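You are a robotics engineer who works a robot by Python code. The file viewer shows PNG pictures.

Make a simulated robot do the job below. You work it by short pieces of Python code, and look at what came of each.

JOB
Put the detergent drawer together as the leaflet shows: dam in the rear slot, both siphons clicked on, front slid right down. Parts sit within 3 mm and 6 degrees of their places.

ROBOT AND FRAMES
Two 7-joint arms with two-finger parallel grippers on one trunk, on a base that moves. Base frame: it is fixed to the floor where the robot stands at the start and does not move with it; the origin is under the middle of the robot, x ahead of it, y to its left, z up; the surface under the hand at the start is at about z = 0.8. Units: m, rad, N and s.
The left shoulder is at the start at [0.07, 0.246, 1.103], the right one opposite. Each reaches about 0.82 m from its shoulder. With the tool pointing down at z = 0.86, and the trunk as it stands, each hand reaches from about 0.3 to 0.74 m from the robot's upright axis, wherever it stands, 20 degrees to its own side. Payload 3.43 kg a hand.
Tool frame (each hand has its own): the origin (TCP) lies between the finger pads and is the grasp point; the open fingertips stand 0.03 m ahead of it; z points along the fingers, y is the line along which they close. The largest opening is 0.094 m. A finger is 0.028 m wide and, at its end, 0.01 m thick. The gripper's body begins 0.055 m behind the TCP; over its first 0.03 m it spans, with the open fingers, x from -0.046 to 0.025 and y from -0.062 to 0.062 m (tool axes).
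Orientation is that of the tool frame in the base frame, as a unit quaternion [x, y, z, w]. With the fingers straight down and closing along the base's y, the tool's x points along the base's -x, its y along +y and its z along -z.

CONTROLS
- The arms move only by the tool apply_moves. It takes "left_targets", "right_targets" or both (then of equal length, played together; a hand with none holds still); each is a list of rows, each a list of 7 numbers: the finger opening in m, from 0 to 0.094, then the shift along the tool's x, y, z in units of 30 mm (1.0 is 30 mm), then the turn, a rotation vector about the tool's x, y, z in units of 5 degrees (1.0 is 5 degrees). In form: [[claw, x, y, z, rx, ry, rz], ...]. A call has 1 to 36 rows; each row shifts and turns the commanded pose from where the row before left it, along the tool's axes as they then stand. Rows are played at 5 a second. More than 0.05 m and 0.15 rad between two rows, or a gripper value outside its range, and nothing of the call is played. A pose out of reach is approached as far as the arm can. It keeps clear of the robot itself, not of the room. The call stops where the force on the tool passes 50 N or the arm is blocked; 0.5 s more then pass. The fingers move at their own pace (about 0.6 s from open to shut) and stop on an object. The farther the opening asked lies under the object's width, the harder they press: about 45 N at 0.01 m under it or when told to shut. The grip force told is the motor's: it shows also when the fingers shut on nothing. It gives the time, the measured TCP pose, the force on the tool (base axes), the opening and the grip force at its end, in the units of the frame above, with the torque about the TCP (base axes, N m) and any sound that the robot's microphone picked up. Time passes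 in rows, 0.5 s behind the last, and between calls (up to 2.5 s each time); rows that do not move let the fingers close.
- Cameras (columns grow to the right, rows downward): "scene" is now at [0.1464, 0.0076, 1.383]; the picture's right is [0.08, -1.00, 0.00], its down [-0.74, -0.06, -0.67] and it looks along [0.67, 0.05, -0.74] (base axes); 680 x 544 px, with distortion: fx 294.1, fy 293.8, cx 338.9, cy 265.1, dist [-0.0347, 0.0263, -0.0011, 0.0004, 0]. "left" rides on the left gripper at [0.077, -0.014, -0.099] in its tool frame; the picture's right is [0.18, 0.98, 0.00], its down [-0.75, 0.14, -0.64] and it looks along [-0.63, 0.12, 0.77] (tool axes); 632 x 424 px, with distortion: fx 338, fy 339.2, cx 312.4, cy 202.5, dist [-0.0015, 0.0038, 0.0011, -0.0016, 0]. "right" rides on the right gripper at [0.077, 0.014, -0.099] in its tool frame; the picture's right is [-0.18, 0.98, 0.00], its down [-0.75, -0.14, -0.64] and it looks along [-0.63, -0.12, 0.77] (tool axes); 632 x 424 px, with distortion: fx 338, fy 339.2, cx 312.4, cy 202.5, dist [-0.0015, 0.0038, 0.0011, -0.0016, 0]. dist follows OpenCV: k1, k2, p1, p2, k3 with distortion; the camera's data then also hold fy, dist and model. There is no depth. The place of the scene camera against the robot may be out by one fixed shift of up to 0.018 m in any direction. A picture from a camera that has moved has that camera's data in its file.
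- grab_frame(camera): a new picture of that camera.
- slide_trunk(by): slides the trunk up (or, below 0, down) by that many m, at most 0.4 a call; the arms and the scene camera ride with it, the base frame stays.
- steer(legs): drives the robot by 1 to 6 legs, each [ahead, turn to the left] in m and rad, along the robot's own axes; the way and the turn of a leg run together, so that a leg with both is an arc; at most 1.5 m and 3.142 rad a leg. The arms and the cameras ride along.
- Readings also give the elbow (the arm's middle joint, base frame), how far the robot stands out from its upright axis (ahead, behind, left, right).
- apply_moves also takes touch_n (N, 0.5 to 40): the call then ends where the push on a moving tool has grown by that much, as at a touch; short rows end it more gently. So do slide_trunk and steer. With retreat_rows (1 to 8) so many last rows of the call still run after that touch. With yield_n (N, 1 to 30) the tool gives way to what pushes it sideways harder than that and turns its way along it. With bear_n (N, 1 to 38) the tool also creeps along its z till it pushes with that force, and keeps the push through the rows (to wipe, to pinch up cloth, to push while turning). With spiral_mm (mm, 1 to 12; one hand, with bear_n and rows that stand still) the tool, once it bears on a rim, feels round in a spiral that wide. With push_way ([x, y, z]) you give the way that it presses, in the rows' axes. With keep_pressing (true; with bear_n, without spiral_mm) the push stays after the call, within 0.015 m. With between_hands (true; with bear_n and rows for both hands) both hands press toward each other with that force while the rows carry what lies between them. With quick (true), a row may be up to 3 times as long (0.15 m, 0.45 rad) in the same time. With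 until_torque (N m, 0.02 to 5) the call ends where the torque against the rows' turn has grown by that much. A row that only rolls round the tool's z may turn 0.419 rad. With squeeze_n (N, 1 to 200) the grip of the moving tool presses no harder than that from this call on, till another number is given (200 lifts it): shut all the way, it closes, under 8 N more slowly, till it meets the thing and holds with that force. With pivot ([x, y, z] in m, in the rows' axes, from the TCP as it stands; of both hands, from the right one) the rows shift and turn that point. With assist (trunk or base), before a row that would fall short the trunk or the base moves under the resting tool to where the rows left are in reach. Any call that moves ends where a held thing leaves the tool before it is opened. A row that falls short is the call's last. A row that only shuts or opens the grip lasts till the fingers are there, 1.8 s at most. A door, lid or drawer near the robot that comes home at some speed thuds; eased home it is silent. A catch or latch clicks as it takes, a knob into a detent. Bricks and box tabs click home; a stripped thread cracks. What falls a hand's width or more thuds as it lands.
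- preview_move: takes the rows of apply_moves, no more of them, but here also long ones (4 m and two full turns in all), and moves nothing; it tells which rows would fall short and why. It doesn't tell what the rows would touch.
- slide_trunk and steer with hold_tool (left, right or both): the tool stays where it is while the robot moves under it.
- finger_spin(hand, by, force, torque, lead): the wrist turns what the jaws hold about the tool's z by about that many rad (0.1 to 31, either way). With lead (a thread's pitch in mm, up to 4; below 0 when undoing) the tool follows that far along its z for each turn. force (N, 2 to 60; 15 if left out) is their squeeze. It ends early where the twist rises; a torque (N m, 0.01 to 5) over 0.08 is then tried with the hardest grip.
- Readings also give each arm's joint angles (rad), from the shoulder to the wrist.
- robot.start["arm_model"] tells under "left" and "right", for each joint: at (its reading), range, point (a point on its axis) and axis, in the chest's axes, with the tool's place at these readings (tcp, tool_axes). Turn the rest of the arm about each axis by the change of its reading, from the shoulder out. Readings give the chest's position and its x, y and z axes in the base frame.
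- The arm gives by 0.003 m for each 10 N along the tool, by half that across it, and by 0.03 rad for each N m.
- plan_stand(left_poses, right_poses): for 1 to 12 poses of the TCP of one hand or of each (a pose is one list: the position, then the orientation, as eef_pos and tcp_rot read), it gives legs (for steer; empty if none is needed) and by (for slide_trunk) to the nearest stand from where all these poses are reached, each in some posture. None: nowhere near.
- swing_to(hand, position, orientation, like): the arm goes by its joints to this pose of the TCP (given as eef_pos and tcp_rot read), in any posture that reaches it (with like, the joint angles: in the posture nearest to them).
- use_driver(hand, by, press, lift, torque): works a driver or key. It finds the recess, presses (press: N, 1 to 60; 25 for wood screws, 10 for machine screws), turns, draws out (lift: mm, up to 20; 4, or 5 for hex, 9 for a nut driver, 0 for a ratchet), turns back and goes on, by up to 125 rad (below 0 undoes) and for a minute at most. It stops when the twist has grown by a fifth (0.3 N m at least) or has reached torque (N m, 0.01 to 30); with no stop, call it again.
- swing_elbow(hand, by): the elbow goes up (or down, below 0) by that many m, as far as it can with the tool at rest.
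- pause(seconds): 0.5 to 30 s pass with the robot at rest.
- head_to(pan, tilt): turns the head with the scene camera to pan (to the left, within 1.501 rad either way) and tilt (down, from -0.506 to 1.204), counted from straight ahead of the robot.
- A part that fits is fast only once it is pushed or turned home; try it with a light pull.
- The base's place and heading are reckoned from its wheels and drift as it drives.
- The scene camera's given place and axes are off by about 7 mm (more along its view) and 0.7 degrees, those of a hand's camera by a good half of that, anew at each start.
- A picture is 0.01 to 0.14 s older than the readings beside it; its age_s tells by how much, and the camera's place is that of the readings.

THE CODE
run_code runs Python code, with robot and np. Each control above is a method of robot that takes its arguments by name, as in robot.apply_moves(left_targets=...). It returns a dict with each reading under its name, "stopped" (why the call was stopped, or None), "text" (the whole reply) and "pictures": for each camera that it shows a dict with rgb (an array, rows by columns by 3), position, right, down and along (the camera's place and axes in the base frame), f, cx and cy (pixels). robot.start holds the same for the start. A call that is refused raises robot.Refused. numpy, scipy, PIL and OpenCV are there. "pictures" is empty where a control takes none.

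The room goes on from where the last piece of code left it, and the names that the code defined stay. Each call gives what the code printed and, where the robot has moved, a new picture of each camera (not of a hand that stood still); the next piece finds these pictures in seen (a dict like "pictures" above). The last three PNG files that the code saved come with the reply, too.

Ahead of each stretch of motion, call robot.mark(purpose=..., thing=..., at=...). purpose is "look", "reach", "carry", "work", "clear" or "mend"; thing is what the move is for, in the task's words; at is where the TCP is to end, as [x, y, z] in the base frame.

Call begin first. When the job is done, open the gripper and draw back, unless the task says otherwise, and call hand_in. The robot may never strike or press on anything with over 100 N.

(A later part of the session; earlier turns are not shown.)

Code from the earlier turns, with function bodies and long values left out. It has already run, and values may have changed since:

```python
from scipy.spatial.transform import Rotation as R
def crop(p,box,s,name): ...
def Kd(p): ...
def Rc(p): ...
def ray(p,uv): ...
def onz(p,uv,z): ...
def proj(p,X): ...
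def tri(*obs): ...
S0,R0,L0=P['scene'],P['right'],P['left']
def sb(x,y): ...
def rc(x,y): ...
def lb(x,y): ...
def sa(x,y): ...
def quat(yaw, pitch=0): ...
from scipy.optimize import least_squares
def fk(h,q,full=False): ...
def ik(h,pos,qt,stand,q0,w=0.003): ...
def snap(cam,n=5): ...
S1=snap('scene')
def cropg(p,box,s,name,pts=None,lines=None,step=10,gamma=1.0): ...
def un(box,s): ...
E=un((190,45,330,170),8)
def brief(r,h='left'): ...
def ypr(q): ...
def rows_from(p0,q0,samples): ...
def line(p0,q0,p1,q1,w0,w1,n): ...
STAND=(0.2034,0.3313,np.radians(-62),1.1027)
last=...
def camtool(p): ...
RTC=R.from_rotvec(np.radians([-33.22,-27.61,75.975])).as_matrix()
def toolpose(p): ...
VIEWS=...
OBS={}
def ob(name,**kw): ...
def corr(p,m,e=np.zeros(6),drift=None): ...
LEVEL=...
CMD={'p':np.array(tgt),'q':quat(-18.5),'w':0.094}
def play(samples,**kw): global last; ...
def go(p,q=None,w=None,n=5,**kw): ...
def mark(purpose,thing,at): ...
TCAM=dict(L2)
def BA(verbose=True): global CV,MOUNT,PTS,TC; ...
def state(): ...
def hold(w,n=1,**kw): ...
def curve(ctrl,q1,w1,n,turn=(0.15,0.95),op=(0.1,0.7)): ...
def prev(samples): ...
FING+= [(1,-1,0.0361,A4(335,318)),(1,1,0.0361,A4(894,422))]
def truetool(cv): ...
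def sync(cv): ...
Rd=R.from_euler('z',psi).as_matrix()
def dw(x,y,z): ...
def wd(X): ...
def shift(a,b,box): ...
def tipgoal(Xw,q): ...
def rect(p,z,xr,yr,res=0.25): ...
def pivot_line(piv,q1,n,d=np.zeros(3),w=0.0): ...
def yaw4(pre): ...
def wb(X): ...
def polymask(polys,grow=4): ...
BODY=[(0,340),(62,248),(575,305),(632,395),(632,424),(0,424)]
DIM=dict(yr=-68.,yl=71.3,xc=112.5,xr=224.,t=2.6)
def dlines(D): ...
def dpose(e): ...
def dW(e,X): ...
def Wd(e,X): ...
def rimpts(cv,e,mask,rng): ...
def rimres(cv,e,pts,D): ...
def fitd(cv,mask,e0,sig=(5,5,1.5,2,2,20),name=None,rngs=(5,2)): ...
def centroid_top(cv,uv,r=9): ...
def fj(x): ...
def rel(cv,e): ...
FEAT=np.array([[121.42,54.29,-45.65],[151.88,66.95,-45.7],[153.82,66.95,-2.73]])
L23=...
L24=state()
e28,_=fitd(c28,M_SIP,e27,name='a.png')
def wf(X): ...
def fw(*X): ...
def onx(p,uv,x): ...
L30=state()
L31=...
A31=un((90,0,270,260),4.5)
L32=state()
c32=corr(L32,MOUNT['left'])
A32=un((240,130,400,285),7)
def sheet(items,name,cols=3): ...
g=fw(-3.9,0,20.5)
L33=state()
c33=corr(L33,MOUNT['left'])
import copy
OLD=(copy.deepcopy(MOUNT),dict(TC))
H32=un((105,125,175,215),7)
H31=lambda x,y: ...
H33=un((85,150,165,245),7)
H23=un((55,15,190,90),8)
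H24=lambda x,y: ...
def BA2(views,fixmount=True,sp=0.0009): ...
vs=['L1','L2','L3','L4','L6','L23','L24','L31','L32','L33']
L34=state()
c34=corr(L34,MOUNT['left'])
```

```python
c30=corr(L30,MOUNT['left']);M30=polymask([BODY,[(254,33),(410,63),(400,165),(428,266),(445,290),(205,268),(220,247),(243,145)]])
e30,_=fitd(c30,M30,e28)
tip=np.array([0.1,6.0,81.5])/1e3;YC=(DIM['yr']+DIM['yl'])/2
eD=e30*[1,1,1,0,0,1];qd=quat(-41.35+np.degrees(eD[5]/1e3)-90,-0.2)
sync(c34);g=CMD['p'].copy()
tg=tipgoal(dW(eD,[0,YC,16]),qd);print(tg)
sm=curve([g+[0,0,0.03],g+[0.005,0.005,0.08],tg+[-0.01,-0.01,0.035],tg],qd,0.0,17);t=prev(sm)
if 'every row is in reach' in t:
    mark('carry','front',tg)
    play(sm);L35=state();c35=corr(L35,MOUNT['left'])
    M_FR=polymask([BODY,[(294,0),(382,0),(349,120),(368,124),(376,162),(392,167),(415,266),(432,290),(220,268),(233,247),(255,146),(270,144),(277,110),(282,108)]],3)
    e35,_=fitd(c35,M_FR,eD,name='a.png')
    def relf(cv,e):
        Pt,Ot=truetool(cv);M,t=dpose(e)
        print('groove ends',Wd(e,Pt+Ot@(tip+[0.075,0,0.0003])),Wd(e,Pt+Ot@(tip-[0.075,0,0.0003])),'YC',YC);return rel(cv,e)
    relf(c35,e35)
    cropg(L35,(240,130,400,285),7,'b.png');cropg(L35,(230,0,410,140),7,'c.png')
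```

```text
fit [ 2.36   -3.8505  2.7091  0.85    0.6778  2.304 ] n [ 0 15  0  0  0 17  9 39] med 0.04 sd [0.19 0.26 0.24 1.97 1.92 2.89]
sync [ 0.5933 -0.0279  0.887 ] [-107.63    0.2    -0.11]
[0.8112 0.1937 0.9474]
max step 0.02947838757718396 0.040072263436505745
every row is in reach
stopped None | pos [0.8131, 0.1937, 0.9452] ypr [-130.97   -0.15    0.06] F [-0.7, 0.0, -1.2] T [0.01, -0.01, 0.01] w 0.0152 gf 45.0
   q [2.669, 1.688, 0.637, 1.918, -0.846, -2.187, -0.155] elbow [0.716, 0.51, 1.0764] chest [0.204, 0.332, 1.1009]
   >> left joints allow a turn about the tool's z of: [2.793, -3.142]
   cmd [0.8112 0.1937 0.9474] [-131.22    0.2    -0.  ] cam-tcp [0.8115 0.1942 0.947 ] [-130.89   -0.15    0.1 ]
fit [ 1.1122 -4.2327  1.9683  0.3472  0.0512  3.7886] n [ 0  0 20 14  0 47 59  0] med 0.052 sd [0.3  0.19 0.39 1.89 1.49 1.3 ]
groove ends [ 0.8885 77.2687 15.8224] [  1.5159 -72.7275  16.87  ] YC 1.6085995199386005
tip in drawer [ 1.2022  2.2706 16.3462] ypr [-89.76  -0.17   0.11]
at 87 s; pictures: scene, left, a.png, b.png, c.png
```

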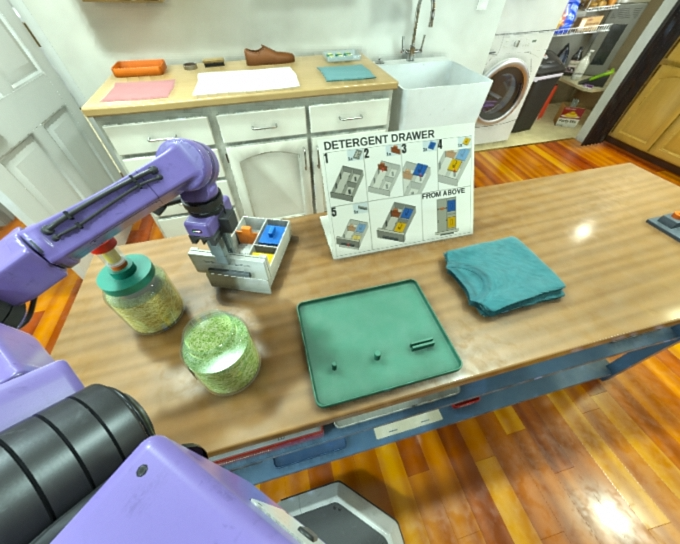

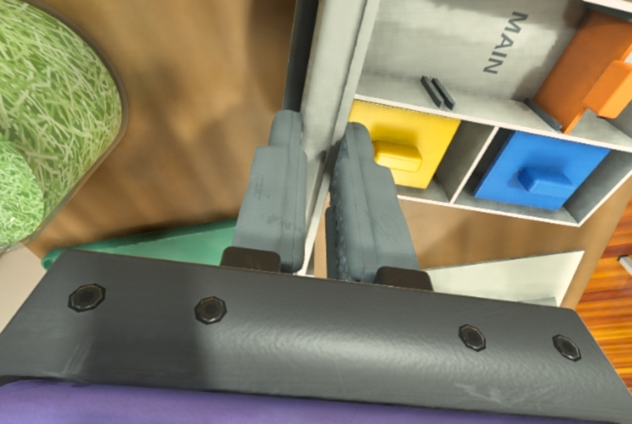

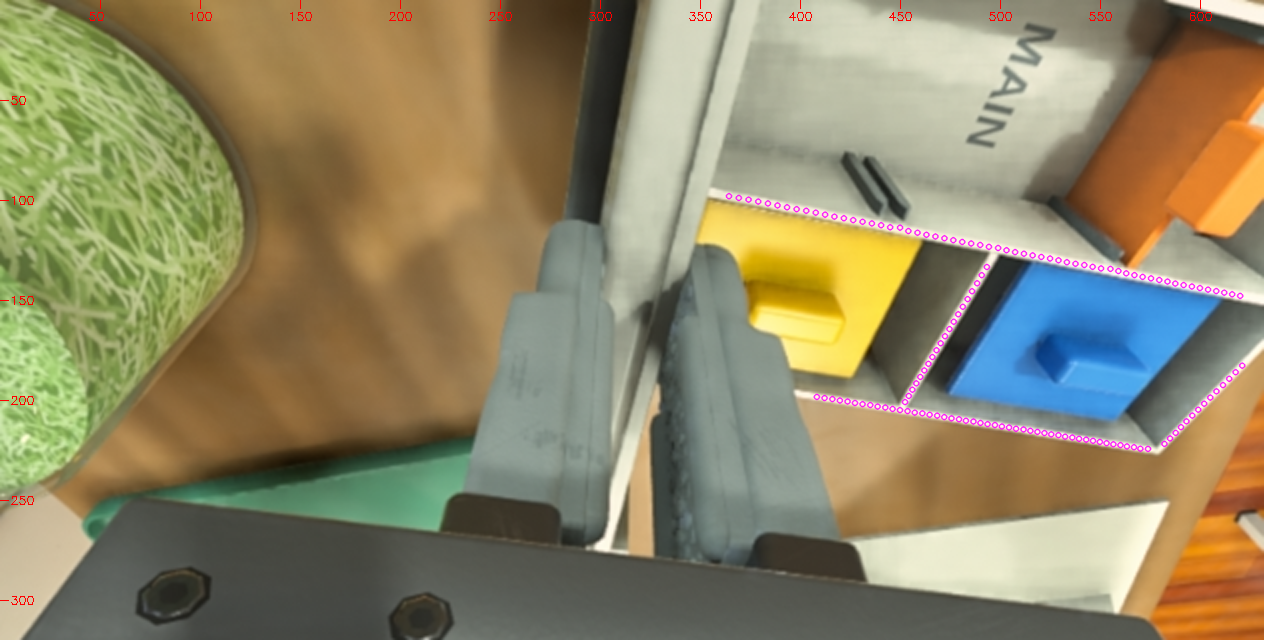

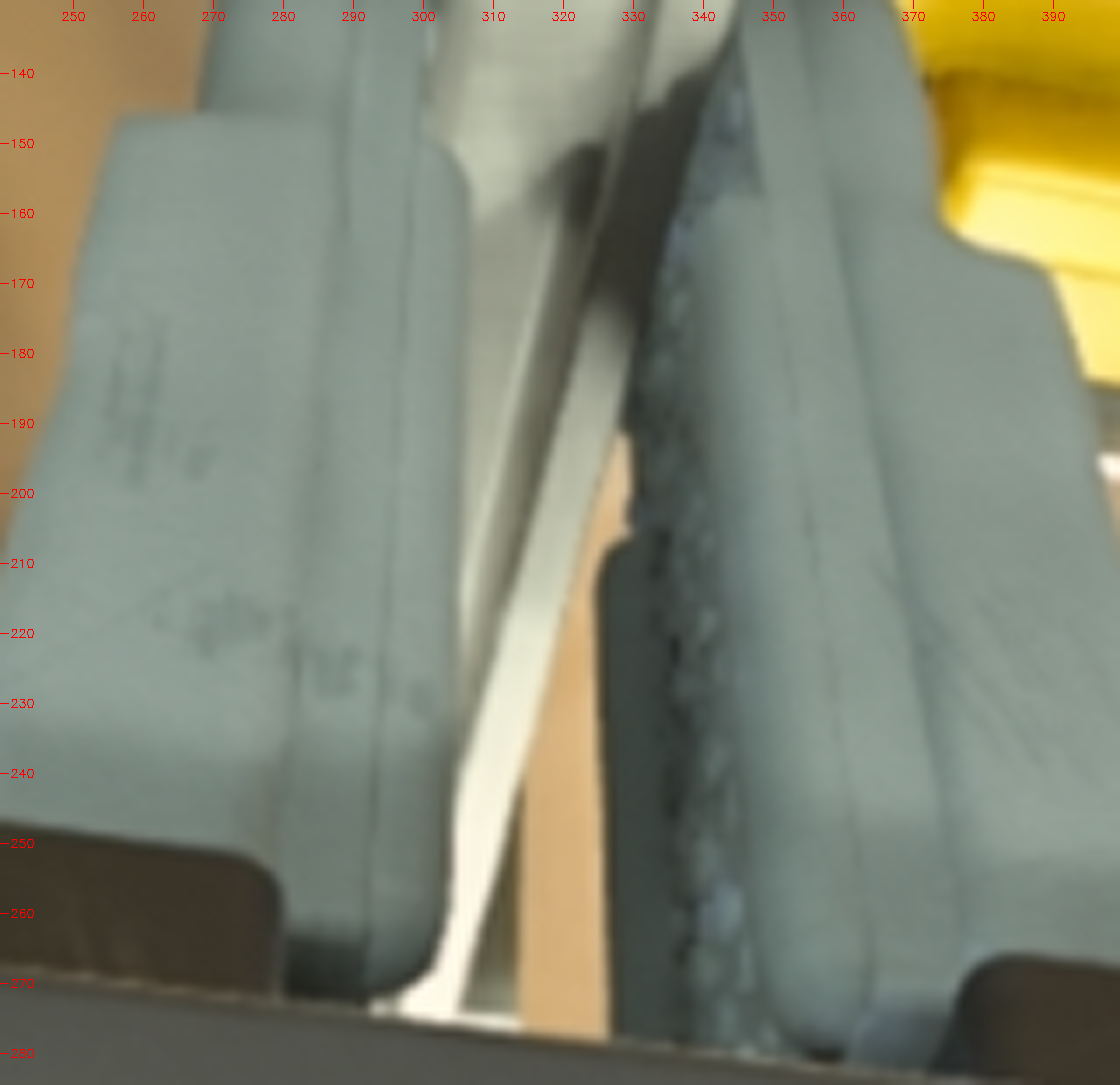

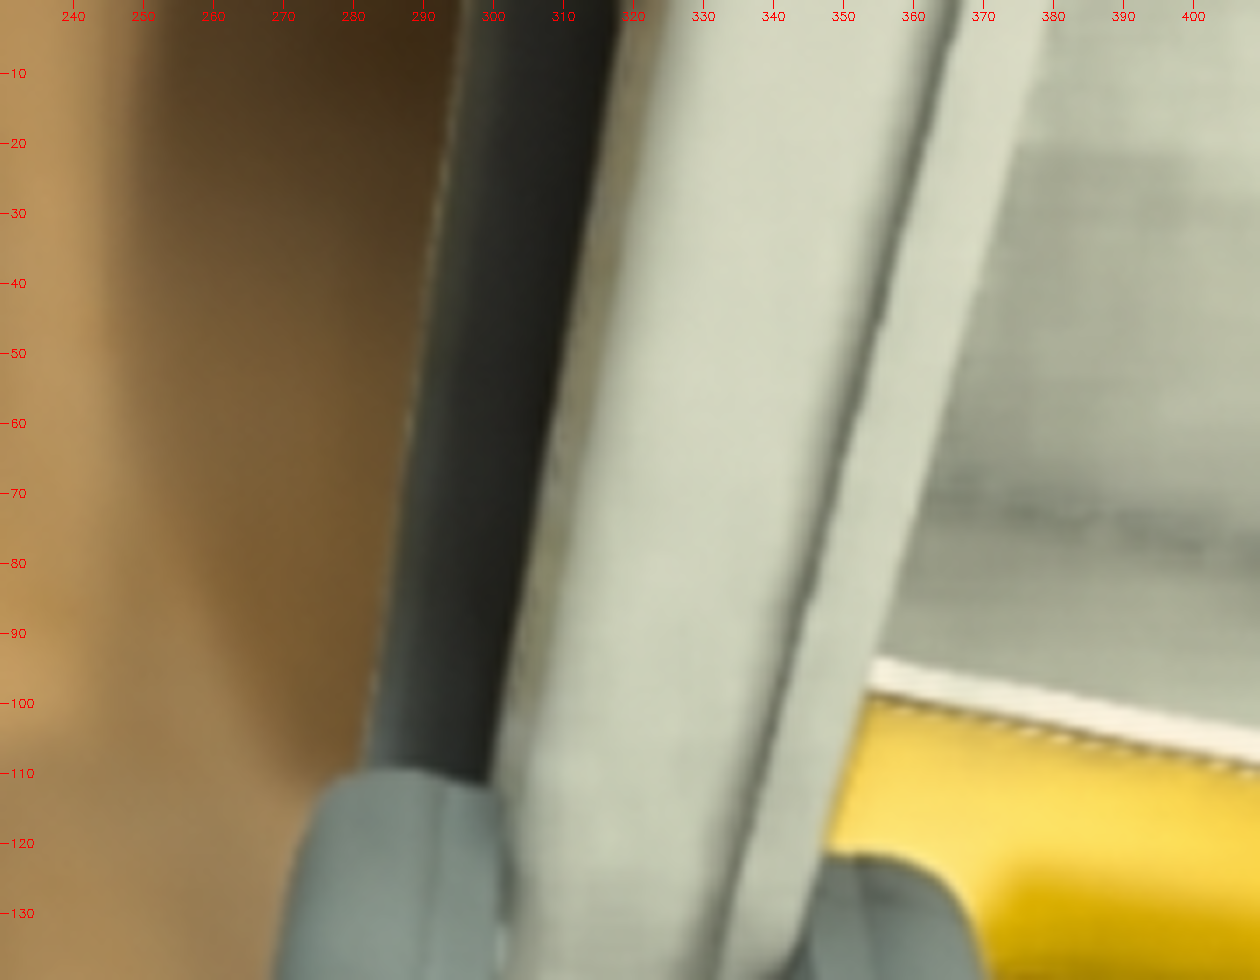

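```python
print('bottle top',tri((CV['S0'],(209,145)),(CV['S1'],(98,240))),'jar lid',tri((CV['S0'],(220,176)),(CV['S1'],(124,274))),'green',tri((CV['S0'],(236,243)),(CV['S1'],(215,343))))
q=np.array(last['left_joint angles']);Rb=np.array(last['chest axes']).T
print(np.array([Rb@p+last['chest position'] for p in fk('left',q,1)[2]]))
q2,e=ik('left',np.array(last['left_eef_pos'])-[0,0,0.065],last['left_tcp_rot'],STAND,q);print(q2)
print(np.array([Rb@p+last['chest position'] for p in fk('left',q2,1)[2]]))
S5=snap('scene')
cropg(S5,(0,130,310,400),4,'a.png',step=20);cropg(S0,(180,130,280,290),6,'b.png');cropg(S1,(70,220,200,345),7,'c.png')
```

```text
bottle top (array([0.8438, 0.3758, 1.0281]), [0.0009, 0.0009]) jar lid (array([0.8559, 0.3809, 0.9319]), [0.0005, 0.0005]) green (array([0.6386, 0.2759, 0.8902]), [0.0006, 0.0006])
[[0.3931 0.3535 1.101 ]
 [0.4542 0.386  1.1009]
 [0.5282 0.4307 1.0919]
 [0.7162 0.51   1.0755]
 [0.7671 0.413  1.0941]
 [0.8134 0.1944 1.1363]
 [0.8134 0.1943 1.0813]]
[ 2.5887  1.7176  0.5371  1.9185 -1.0628 -1.9405 -0.3027]
[[0.3931 0.3535 1.101 ]
 [0.4542 0.386  1.1009]
 [0.5269 0.4323 1.0901]
 [0.7123 0.5152 1.0642]
 [0.7644 0.4171 1.0631]
 [0.8139 0.1953 1.0683]
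 [0.8139 0.1952 1.0133]]
at 87 s; pictures: a.png, b.png, c.png
```

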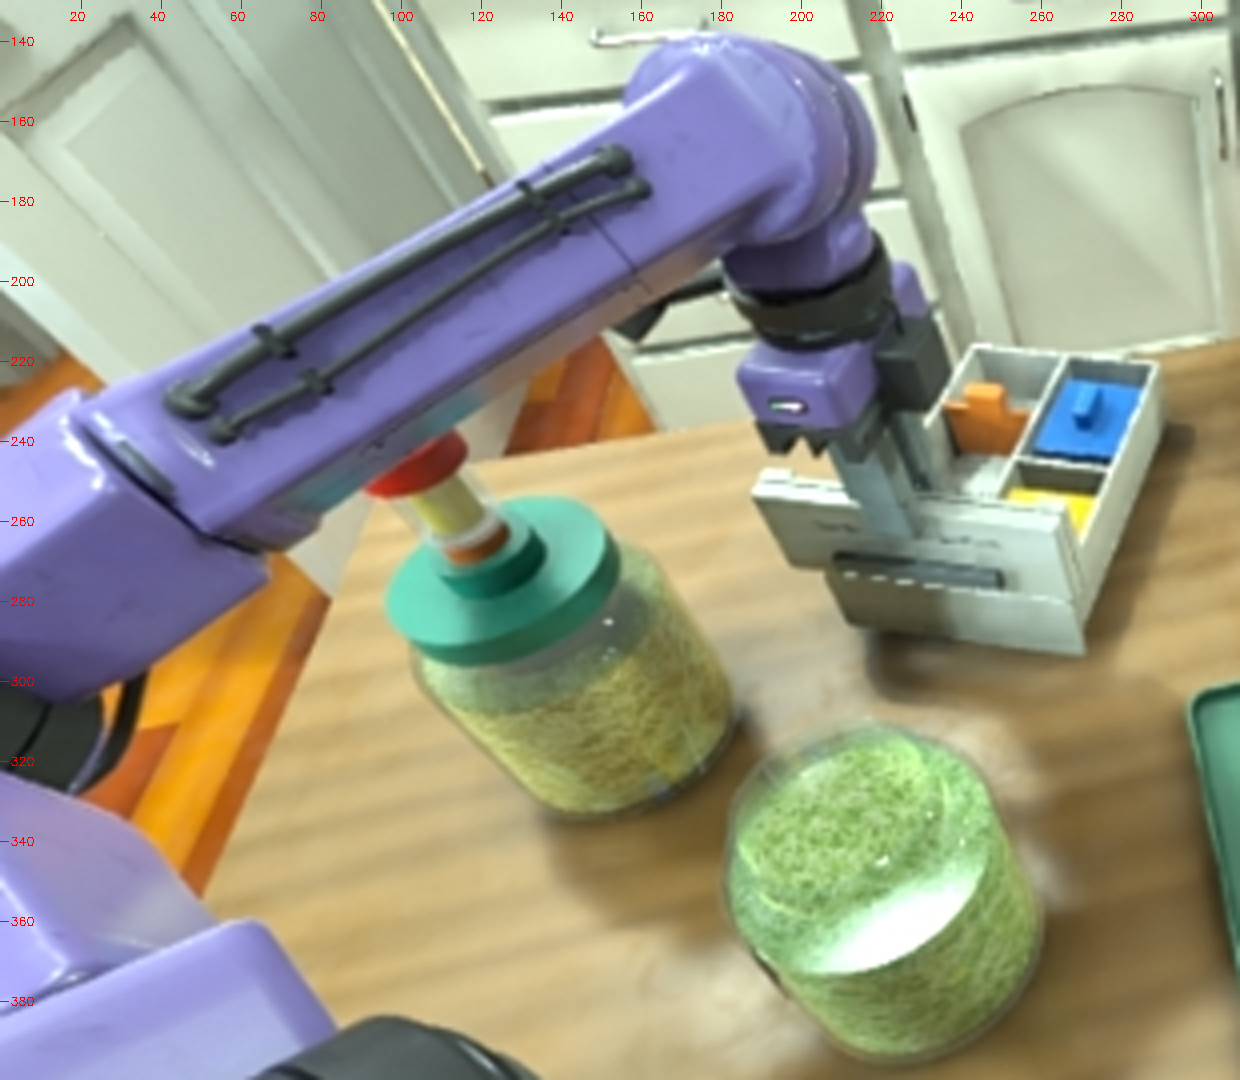

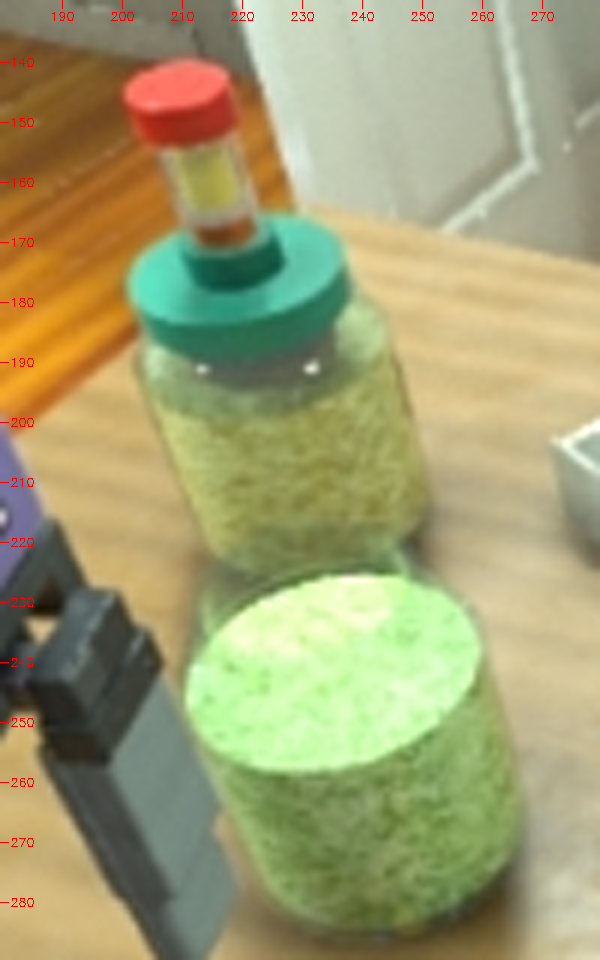

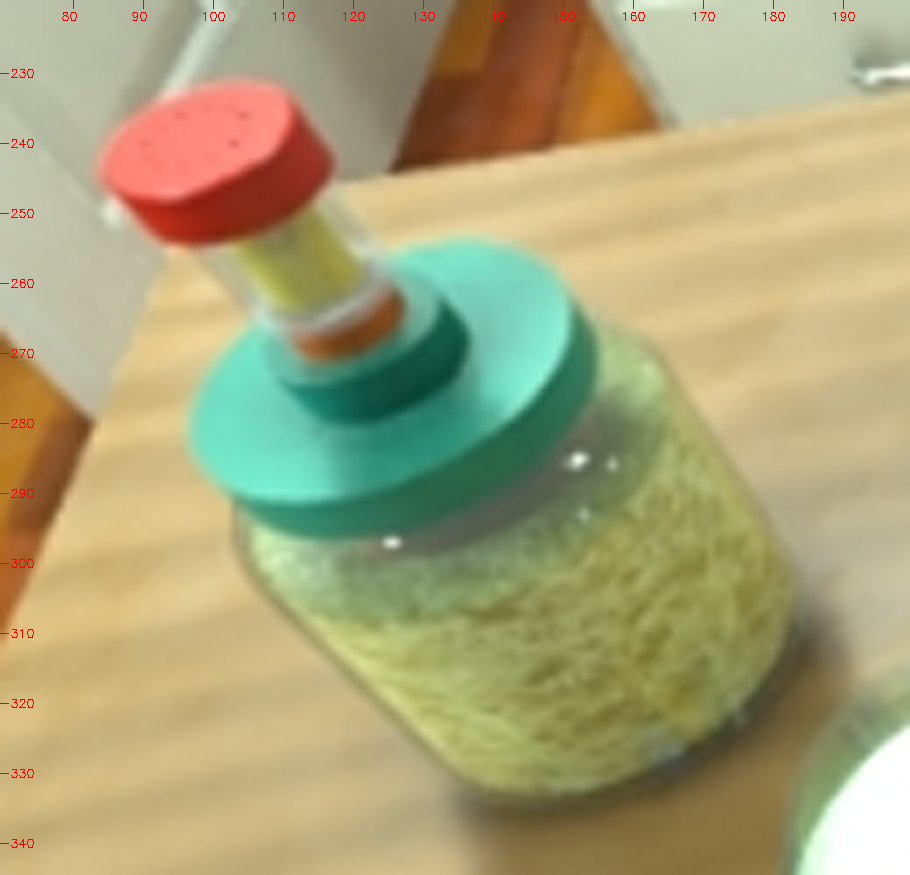

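```python
mark('carry','front',last['left_eef_pos'])
last=robot.swing_elbow(hand='left',by=0.15);brief(last)
L36=state();c36=corr(L36,MOUNT['left'])
e36,_=fitd(c36,M_FR,e35);relf(c36,e36)
cropg(L36,(420,0,632,170),5,'a.png',pts=proj(c36,dW(e36,FEAT)))
```

```text
stopped None | pos [0.8131, 0.1936, 0.9447] ypr [-130.97   -0.15    0.06] F [0.3, -1.1, -1.8] T [-0.01, 0.01, -0.01] w 0.0152 gf 45.4
   q [0.841, 1.669, 2.353, 1.918, -0.857, -1.948, -0.291] elbow [0.7126, 0.5147, 1.1203] chest [0.2016, 0.3311, 1.1036]
   >> left hand out of reach, approached as far as the arm can: row 1
   cmd [0.8112 0.1937 0.9474] [-131.22    0.2    -0.  ] cam-tcp [0.8114 0.1941 0.9466] [-130.92   -0.14    0.08]
fit [ 1.291  -4.6752  2.2009  0.4692 -0.1844  3.5763] n [ 0  0 20 14  0 47 59  0] med 0.05 sd [0.3  0.19 0.38 1.85 1.49 1.3 ]
groove ends [ 0.7629 77.581  15.1982] [  1.3615 -72.4155  16.222 ] YC 1.6085995199386005
tip in drawer [ 1.0622  2.5827 15.7101] ypr [-89.77  -0.16   0.07]
at 90 s; pictures: scene, a.png
```

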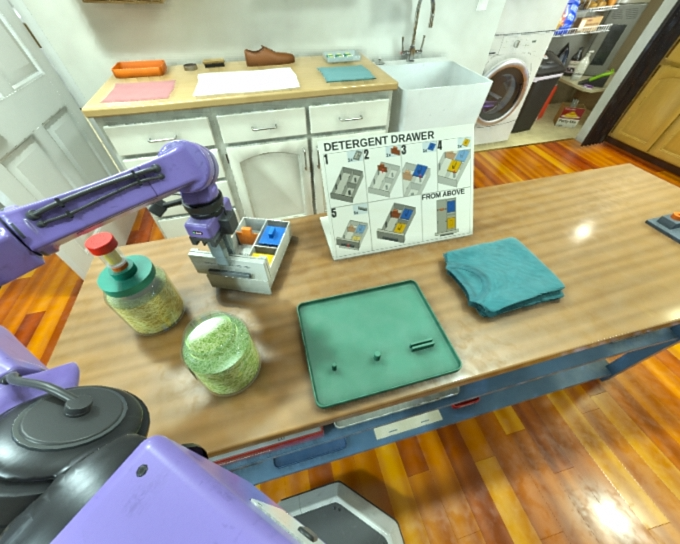

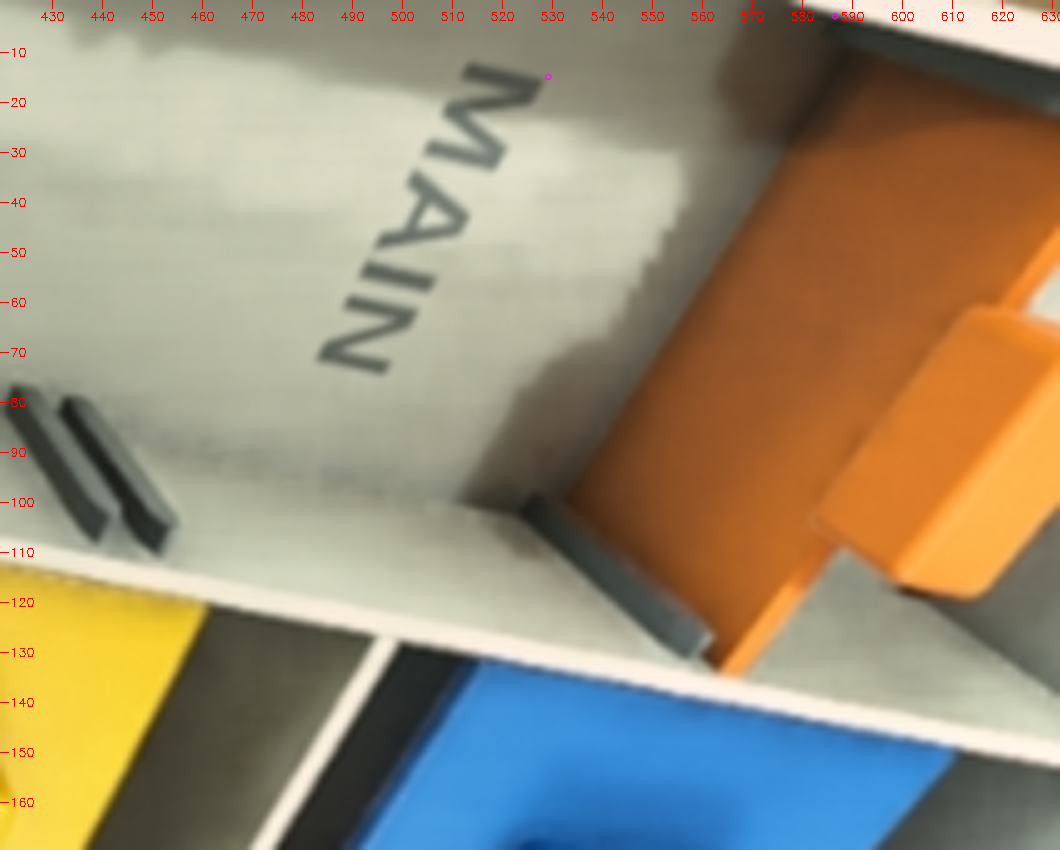

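```python
q=np.array(last['left_joint angles']);cap=np.array([0.846,0.377,1.028])
def clear(q,z=1.103):
    Pn=np.array([Rb@p+[0.203,0.331,z] for p in fk('left',q,1)[2]]);a,b=Pn[3],Pn[5]
    X=a+(b-a)*np.linspace(0,1,100)[:,None];dr=np.maximum(np.linalg.norm(X[:,:2]-cap[:2],axis=1)-0.024,0)
    X2=Pn[4]+(b-Pn[4])*np.linspace(-.3,1,100)[:,None];dr2=np.maximum(np.linalg.norm(X2[:,:2]-cap[:2],axis=1)-0.024,0)
    return Pn[3].round(3),np.hypot(dr,X[:,2]-cap[2]).min().round(3),np.hypot(dr2,X2[:,2]-cap[2]).min().round(3)
print('before',clear(L35['rd']['left_joint angles']),'now',clear(q))
def ikq1(pos,qt,z,q0,q1):
    p=Rb.T@(np.array(pos)-[0.203,0.331,z]);O=Rb.T@R.from_quat(qt).as_matrix()
    def f(x):
        P_,O_=fk('left',np.r_[q1,x]);return np.r_[P_-p,0.3*R.from_matrix(O_@O.T).as_rotvec()]
    s=least_squares(f,q0[1:]);return np.r_[q1,s.x],np.linalg.norm(s.fun)
for dz,z in ((0,1.103),(-0.065,1.103),(-0.065,1.18)):
    print('dz',dz,'trunk',z)
    for rng in (np.arange(0.8,-0.3,-0.3),np.arange(1.1,2.9,0.4)):
        qq=q.copy()
        for q1 in rng:
            qq,e=ikq1(np.array(last['left_eef_pos'])+[0,0,dz],last['left_tcp_rot'],z,qq,q1);print('  ',qq.round(2),round(e,4),clear(qq,z))
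# forearm width from the head picture
Pn=np.array([Rb@p+[0.203,0.331,1.101] for p in fk('left',L35['rd']['left_joint angles'],1)[2]]);m=Pn[4]*0.8+Pn[5]*0.2
cs=corr(S5,MOUNT['scene']);Z=un((0,130,310,400),4)
for uv in (Z(255,300),Z(335,505)):
    o,v=ray(cs,uv);nn=np.cross(v,Pn[5]-Pn[4]);print((m-o)@nn/np.linalg.norm(nn))
```

```text
before (array([0.715, 0.509, 1.078]), np.float64(0.1), np.float64(0.089)) now (array([0.713, 0.514, 1.123]), np.float64(0.119), np.float64(0.113))
dz 0 trunk 1.103
   [ 0.8   1.67  2.39  1.92 -0.86 -1.94 -0.3 ] 0.0 (array([0.713, 0.514, 1.125]), np.float64(0.119), np.float64(0.113))
   [ 0.5   1.73  2.65  1.92 -0.85 -1.86 -0.35] 0.0 (array([0.711, 0.514, 1.143]), np.float64(0.127), np.float64(0.123))
   [ 0.2   1.9   2.83  1.92 -0.8  -1.64 -0.48] 0.0 (array([0.703, 0.506, 1.192]), np.float64(0.149), np.float64(0.147))
   [-0.1   2.38  2.79  1.92 -0.5  -1.15 -0.89] 0.0 (array([0.658, 0.44 , 1.303]), np.float64(0.187), np.float64(0.188))
   [ 1.1   1.65  2.11  1.92 -0.86 -1.98 -0.28] 0.0 (array([0.714, 0.514, 1.116]), np.float64(0.115), np.float64(0.108))
   [ 1.5   1.64  1.73  1.92 -0.86 -2.02 -0.25] 0.0 (array([0.714, 0.514, 1.107]), np.float64(0.111), np.float64(0.104))
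   [ 1.9   1.64  1.35  1.92 -0.86 -2.06 -0.23] 0.0 (array([0.715, 0.513, 1.099]), np.float64(0.108), np.float64(0.099))
   [ 2.3   1.66  0.97  1.92 -0.86 -2.11 -0.21] 0.0 (array([0.715, 0.512, 1.09 ]), np.float64(0.104), np.float64(0.095))
   [ 2.7   1.7   0.6   1.92 -0.86 -2.19 -0.16] 0.0 (array([0.715, 0.509, 1.074]), np.float64(0.097), np.float64(0.086))
dz -0.065 trunk 1.103
   [ 0.8   1.66  2.21  1.92 -1.03 -1.71 -0.4 ] 0.0 (array([0.715, 0.512, 1.117]), np.float64(0.089), np.float64(0.08))
   [ 0.5   1.69  2.48  1.92 -1.02 -1.66 -0.42] 0.0 (array([0.715, 0.51 , 1.128]), np.float64(0.093), np.float64(0.085))
   [ 0.2   1.77  2.73  1.92 -1.   -1.56 -0.47] 0.0 (array([0.714, 0.504, 1.152]), np.float64(0.102), np.float64(0.096))
   [-0.1   2.03  2.85  1.92 -0.87 -1.26 -0.65] 0.0 (array([0.704, 0.473, 1.222]), np.float64(0.129), np.float64(0.127))
   [ 1.1   1.64  1.93  1.92 -1.04 -1.75 -0.39] 0.0 (array([0.715, 0.513, 1.109]), np.float64(0.086), np.float64(0.077))
   [ 1.5   1.64  1.54  1.92 -1.04 -1.78 -0.37] 0.0 (array([0.714, 0.513, 1.101]), np.float64(0.084), np.float64(0.074))
   [ 1.9   1.65  1.16  1.92 -1.05 -1.81 -0.36] 0.0 (array([0.714, 0.514, 1.094]), np.float64(0.081), np.float64(0.071))
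   [ 2.3   1.67  0.79  1.92 -1.06 -1.87 -0.34] 0.0 (array([0.713, 0.514, 1.082]), np.float64(0.078), np.float64(0.066))
   [ 2.7   1.75  0.45  1.92 -1.07 -1.98 -0.29] 0.0 (array([0.71 , 0.513, 1.057]), np.float64(0.073), np.float64(0.059))
dz -0.065 trunk 1.18
   [ 0.8   1.59  2.02  1.86 -1.22 -1.5  -0.48] 0.0 (array([0.721, 0.499, 1.174]), np.float64(0.108), np.float64(0.101))
   [ 0.5   1.59  2.32  1.86 -1.22 -1.49 -0.48] 0.0 (array([0.721, 0.499, 1.176]), np.float64(0.109), np.float64(0.102))
   [ 0.2   1.6   2.61  1.86 -1.21 -1.47 -0.49] 0.0 (array([0.721, 0.498, 1.179]), np.float64(0.11), np.float64(0.103))
   [-0.1   1.63  2.89  1.86 -1.2  -1.44 -0.5 ] 0.0 (array([0.723, 0.495, 1.188]), np.float64(0.113), np.float64(0.106))
   [ 1.1   1.59  1.72  1.86 -1.22 -1.5  -0.48] 0.0 (array([0.72 , 0.5  , 1.173]), np.float64(0.108), np.float64(0.1))
   [ 1.5   1.59  1.33  1.86 -1.22 -1.51 -0.48] 0.0 (array([0.72 , 0.5  , 1.171]), np.float64(0.107), np.float64(0.1))
   [ 1.9   1.59  0.93  1.86 -1.22 -1.52 -0.48] 0.0 (array([0.72 , 0.501, 1.169]), np.float64(0.106), np.float64(0.099))
   [ 2.3   1.6   0.54  1.86 -1.23 -1.53 -0.47] 0.0 (array([0.719, 0.502, 1.166]), np.float64(0.105), np.float64(0.098))
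   [ 2.7   1.67  0.19  1.86 -1.25 -1.61 -0.45] 0.0 (array([0.716, 0.506, 1.148]), np.float64(0.1), np.float64(0.091))
0.02770715915039639
-0.0383372474065867
at 90 s; pictures: none, as the robot has not moved
```

```python
tip=np.array([0.1,6.1,81.5])/1e3
sync(c36)
qd=(R.from_quat(CMD['q'])*R.from_euler('y',0.2,degrees=True)).as_quat();print(ypr(qd))
tg=tipgoal(dW(e36,[-0.1,YC,3.5]),qd)
mark('carry','front',tg)
go(tg,qd,0.0,3,touch_n=3);L37=state();c37=corr(L37,MOUNT['left'])
e37,_=fitd(c37,M_FR,e36);relf(c37,e37);print(clear(last['left_joint angles']))
```

```text
sync [0.8114 0.1941 0.9466] [-130.92   -0.14    0.08]
[-130.92    0.06    0.08]
stopped None | pos [0.8105, 0.1939, 0.9349] ypr [-130.97   -0.15    0.06] F [0.4, 0.8, -0.9] T [-0.02, -0.02, -0.01] w 0.0152 gf 45.3
   q [0.836, 1.674, 2.323, 1.93, -0.89, -1.897, -0.312] elbow [0.7114, 0.5168, 1.1263] chest [0.2016, 0.3312, 1.1036]
   >> left joints allow a turn about the tool's z of: [2.618, -3.316]
   cmd [0.8096 0.194  0.9344] [-130.92    0.06    0.08] cam-tcp [0.8094 0.192  0.9357] [-130.88   -0.16    0.19]
fit [ 2.6116 -6.2915  3.0248  0.4871 -1.1491  3.6566] n [ 0  0 20 10  0 48 57  0] med 0.051 sd [0.32 0.21 0.39 1.89 1.57 1.32]
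groove ends [-0.511  76.2485  3.5228] [  0.1603 -73.7472   4.6252] YC 1.6085995199386005
tip in drawer [-0.1754  1.2507  4.074 ] ypr [-89.74  -0.19   0.12]
(array([0.713, 0.515, 1.124]), np.float64(0.115), np.float64(0.108))
at 91 s; pictures: scene, left
```

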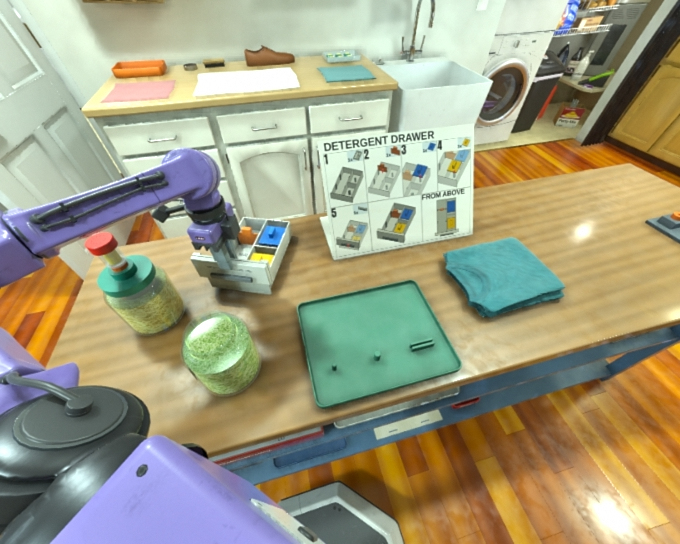

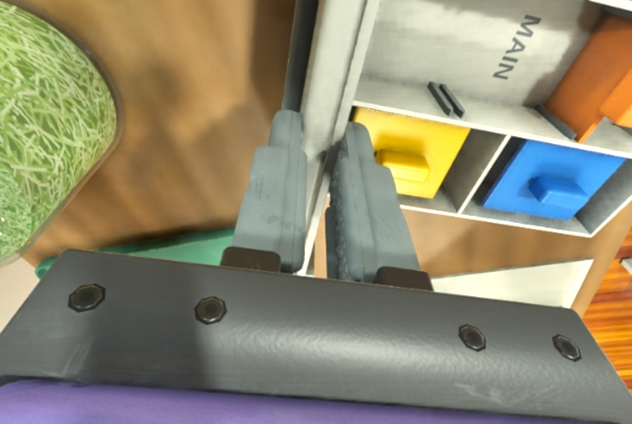

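```python
sync(c37);p0=CMD['p'].copy();lat=Rd@np.array([0,0.00025,0])
zs=[3,6,9,12,16,21,26,31,36,41,46,50,53]
mark('carry','front',p0-[0,0,0.053])
play([(p0+lat-[0,0,z/1e3],CMD['q'],0.) for z in zs],touch_n=4.5);L38=state();c38=corr(L38,MOUNT['left'])
e38,_=fitd(c38,M_FR,e37,name='a.png');relf(c38,e38);print(clear(last['left_joint angles']))
cropg(L38,(240,130,400,285),7,'b.png');cropg(snap('scene'),(170,200,310,310),8,'c.png')
```

```text
sync [0.8094 0.192  0.9357] [-130.88   -0.16    0.19]
stopped stopped in row 13 (left hand): the force on the tool changed by as much as was asked; the commanded pose now lies on the row's line, as far along as the tool got | pos [0.8124, 0.1925, 0.8838] ypr [-131.07    0.26   -0.01] F [-0.1, -0.3, -0.1] T [-0.08, 0.08, -0.04] w 0.0152 gf 44.7
   q [0.916, 1.648, 2.117, 1.92, -1.026, -1.754, -0.377] elbow [0.7143, 0.5154, 1.1097] chest [0.203, 0.3315, 1.1023]
   >> left joints allow a turn about the tool's z of: [2.618, -3.316]
   >> stopped in row 13 (left hand): the force on the tool changed by as much as was asked; the commanded pose now lies on the row's line, as far along as the tool got
   cmd [0.8095 0.1922 0.8827] [-130.88   -0.16    0.19] cam-tcp [0.8108 0.1933 0.8828] [-131.02    0.26   -0.  ]
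fit [ 2.7854 -4.9135  1.716   0.8219 -1.1327  8.4302] n [ 0  0 20  0  0 45 39  0] med 0.045 sd [0.44 0.31 0.41 1.96 1.88 2.36]
groove ends [ -0.2035  77.8804 -47.4853] [ -0.609  -72.1202 -47.4476] YC 1.6085995199386005
tip in drawer [ -0.4062   2.8801 -47.4665] ypr [-90.16   0.21  -0.07]
(array([0.715, 0.511, 1.113]), np.float64(0.09), np.float64(0.081))
at 95 s; pictures: scene, left, a.png, b.png, c.png
```

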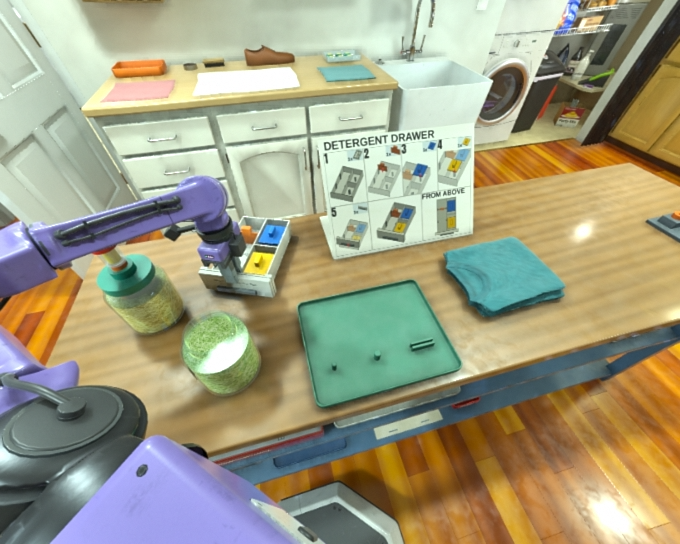

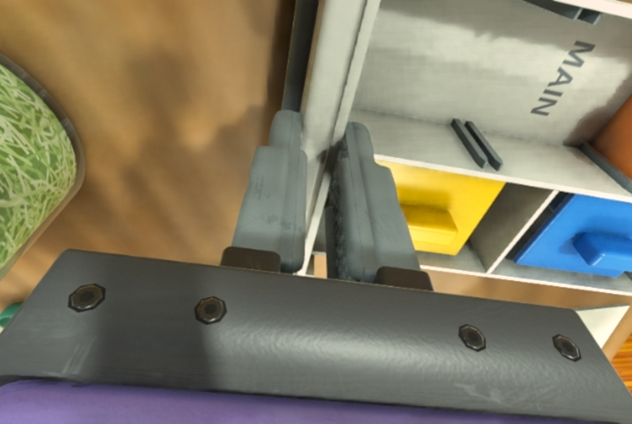

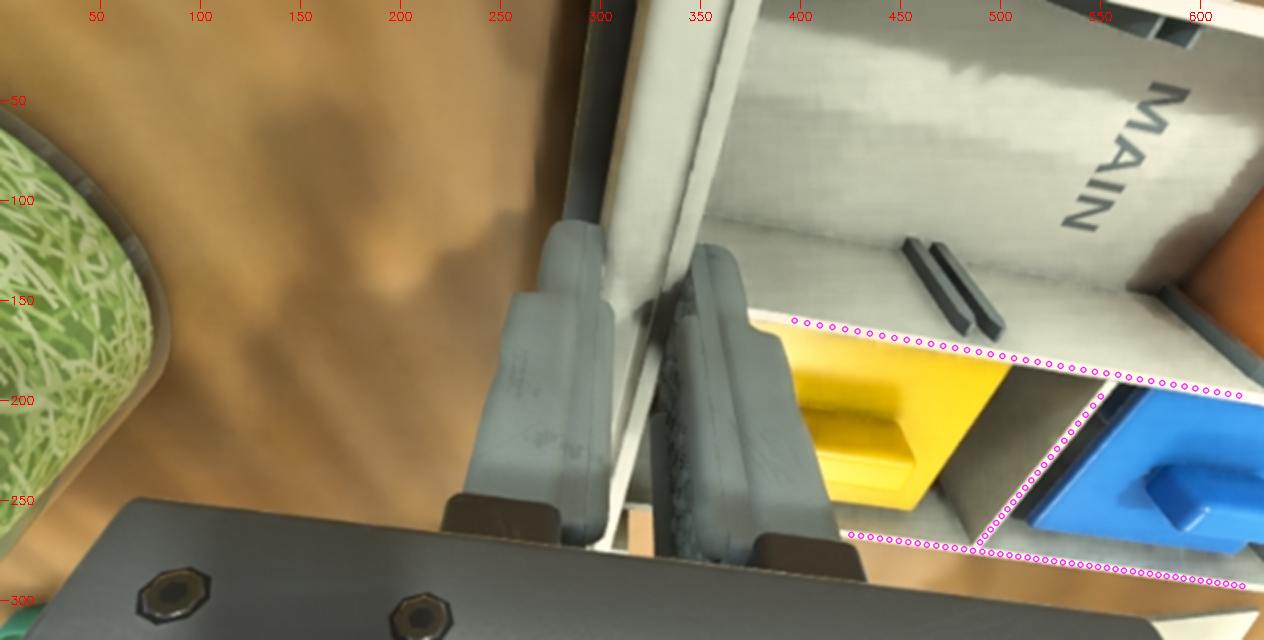

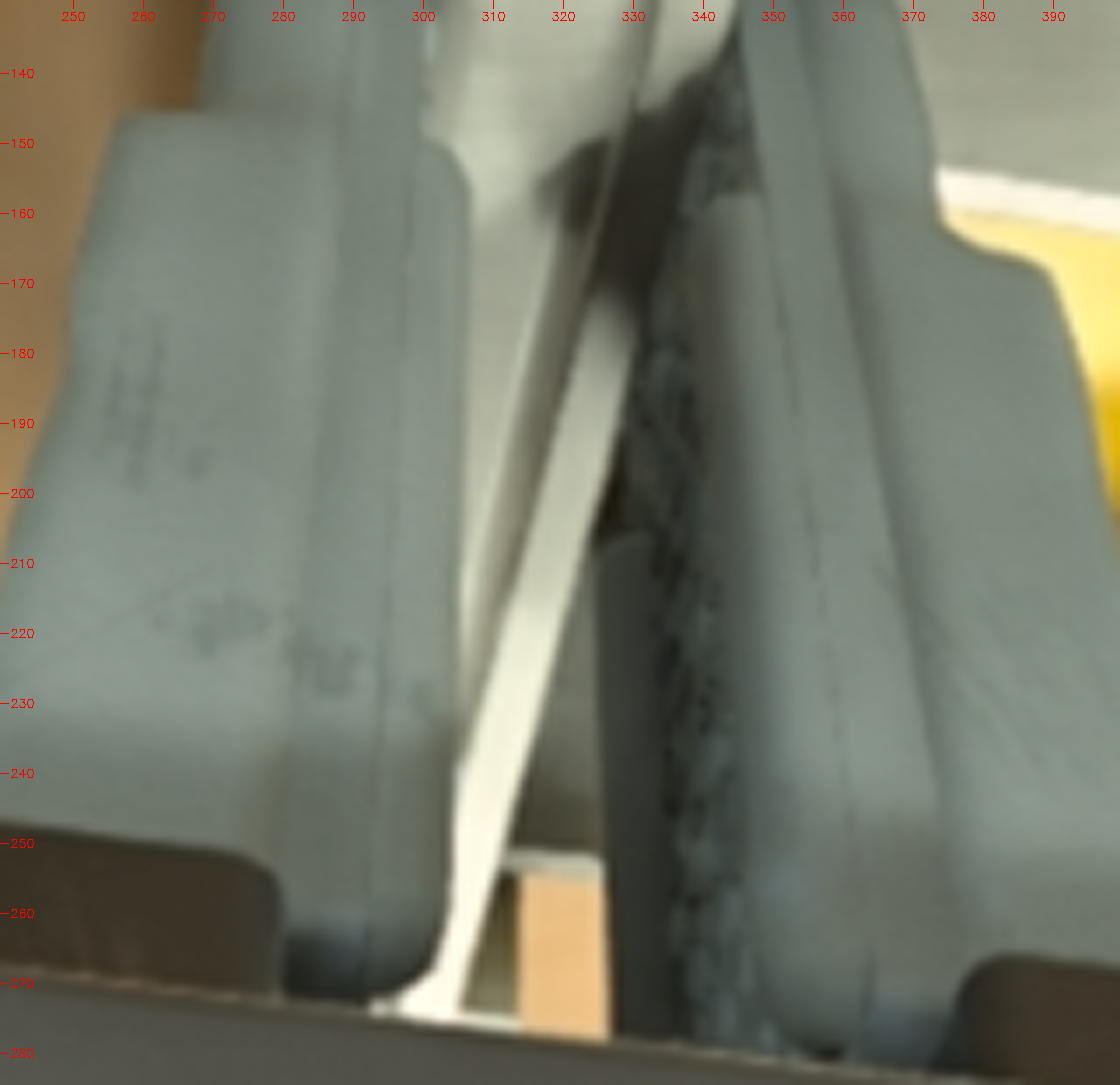

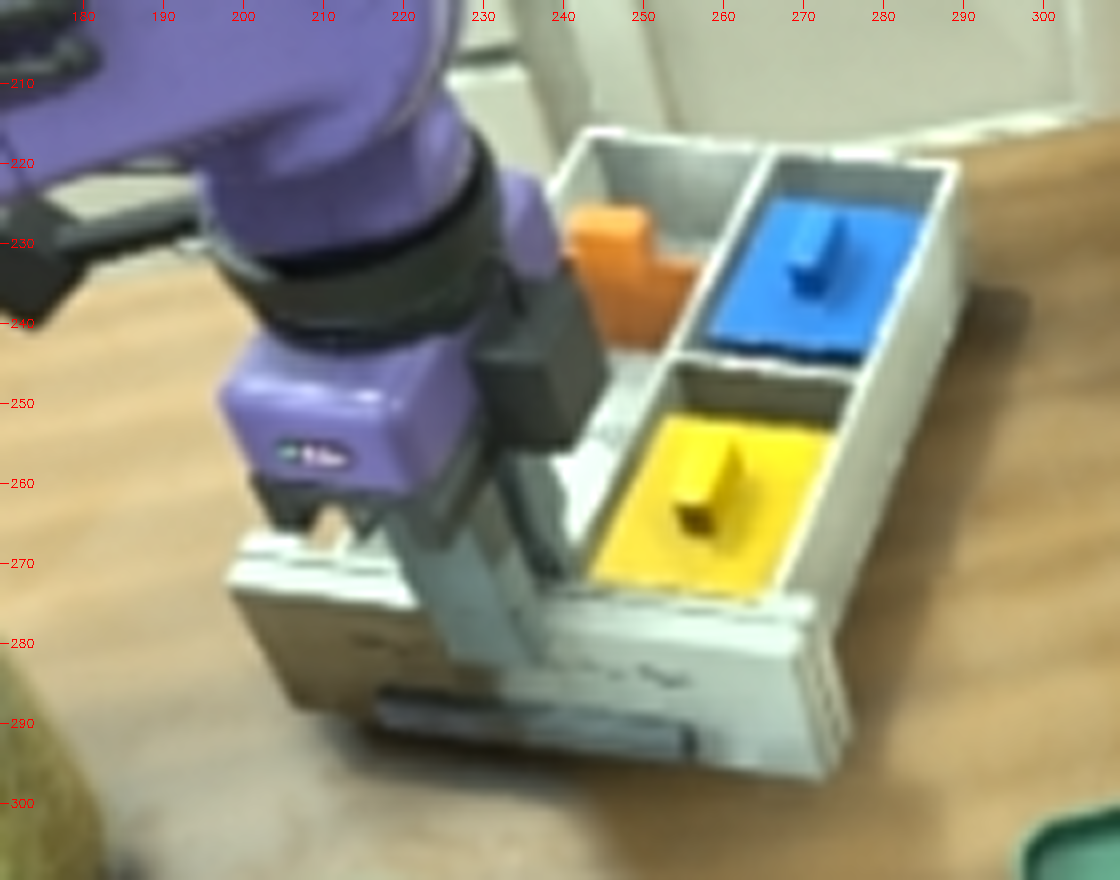

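```python
sync(c38)
mark('work','front',CMD['p']-[0,0,0.003])
hold(0.0,7,bear_n=18);L39=state();c39=corr(L39,MOUNT['left'])
e39,_=fitd(c39,M_FR,e38,sig=(5,5,3,10,10,20));relf(c39,e39)
cropg(L39,(240,130,400,285),7,'b.png');cropg(snap('scene'),(170,200,310,310),8,'c.png')
```

```text
sync [0.8108 0.1933 0.8828] [-131.02    0.26   -0.  ]
stopped None | pos [0.812, 0.1927, 0.8837] ypr [-131.22    0.32    0.4 ] F [0.8, 2.1, 17.3] T [0.0, 0.05, -0.03] w 0.0152 gf 45.1
   q [0.916, 1.646, 2.112, 1.918, -1.035, -1.744, -0.384] elbow [0.7143, 0.5154, 1.1097] chest [0.201, 0.3333, 1.1012]
   >> left_mean force: [0.84, 1.14, 13.55]
   >> left joints allow a turn about the tool's z of: [2.618, -3.316]
   cmd [0.8108 0.1933 0.8828] [-131.02    0.26   -0.  ] cam-tcp [0.81   0.1945 0.8839] [-131.01    0.21    0.47]
fit [ 1.8675 -4.5345  3.0555  0.1956 -2.9539  8.6773] n [ 0  0 20  0  0 44 39  0] med 0.04 sd [0.9  0.6  0.96 6.31 5.17 4.85]
groove ends [ -0.1072  77.8226 -47.4983] [ -0.5318 -72.178  -47.4115] YC 1.6085995199386005
tip in drawer [ -0.3195   2.8223 -47.4549] ypr [-90.16   0.2    0.3 ]
at 96 s; pictures: scene, b.png, c.png
```

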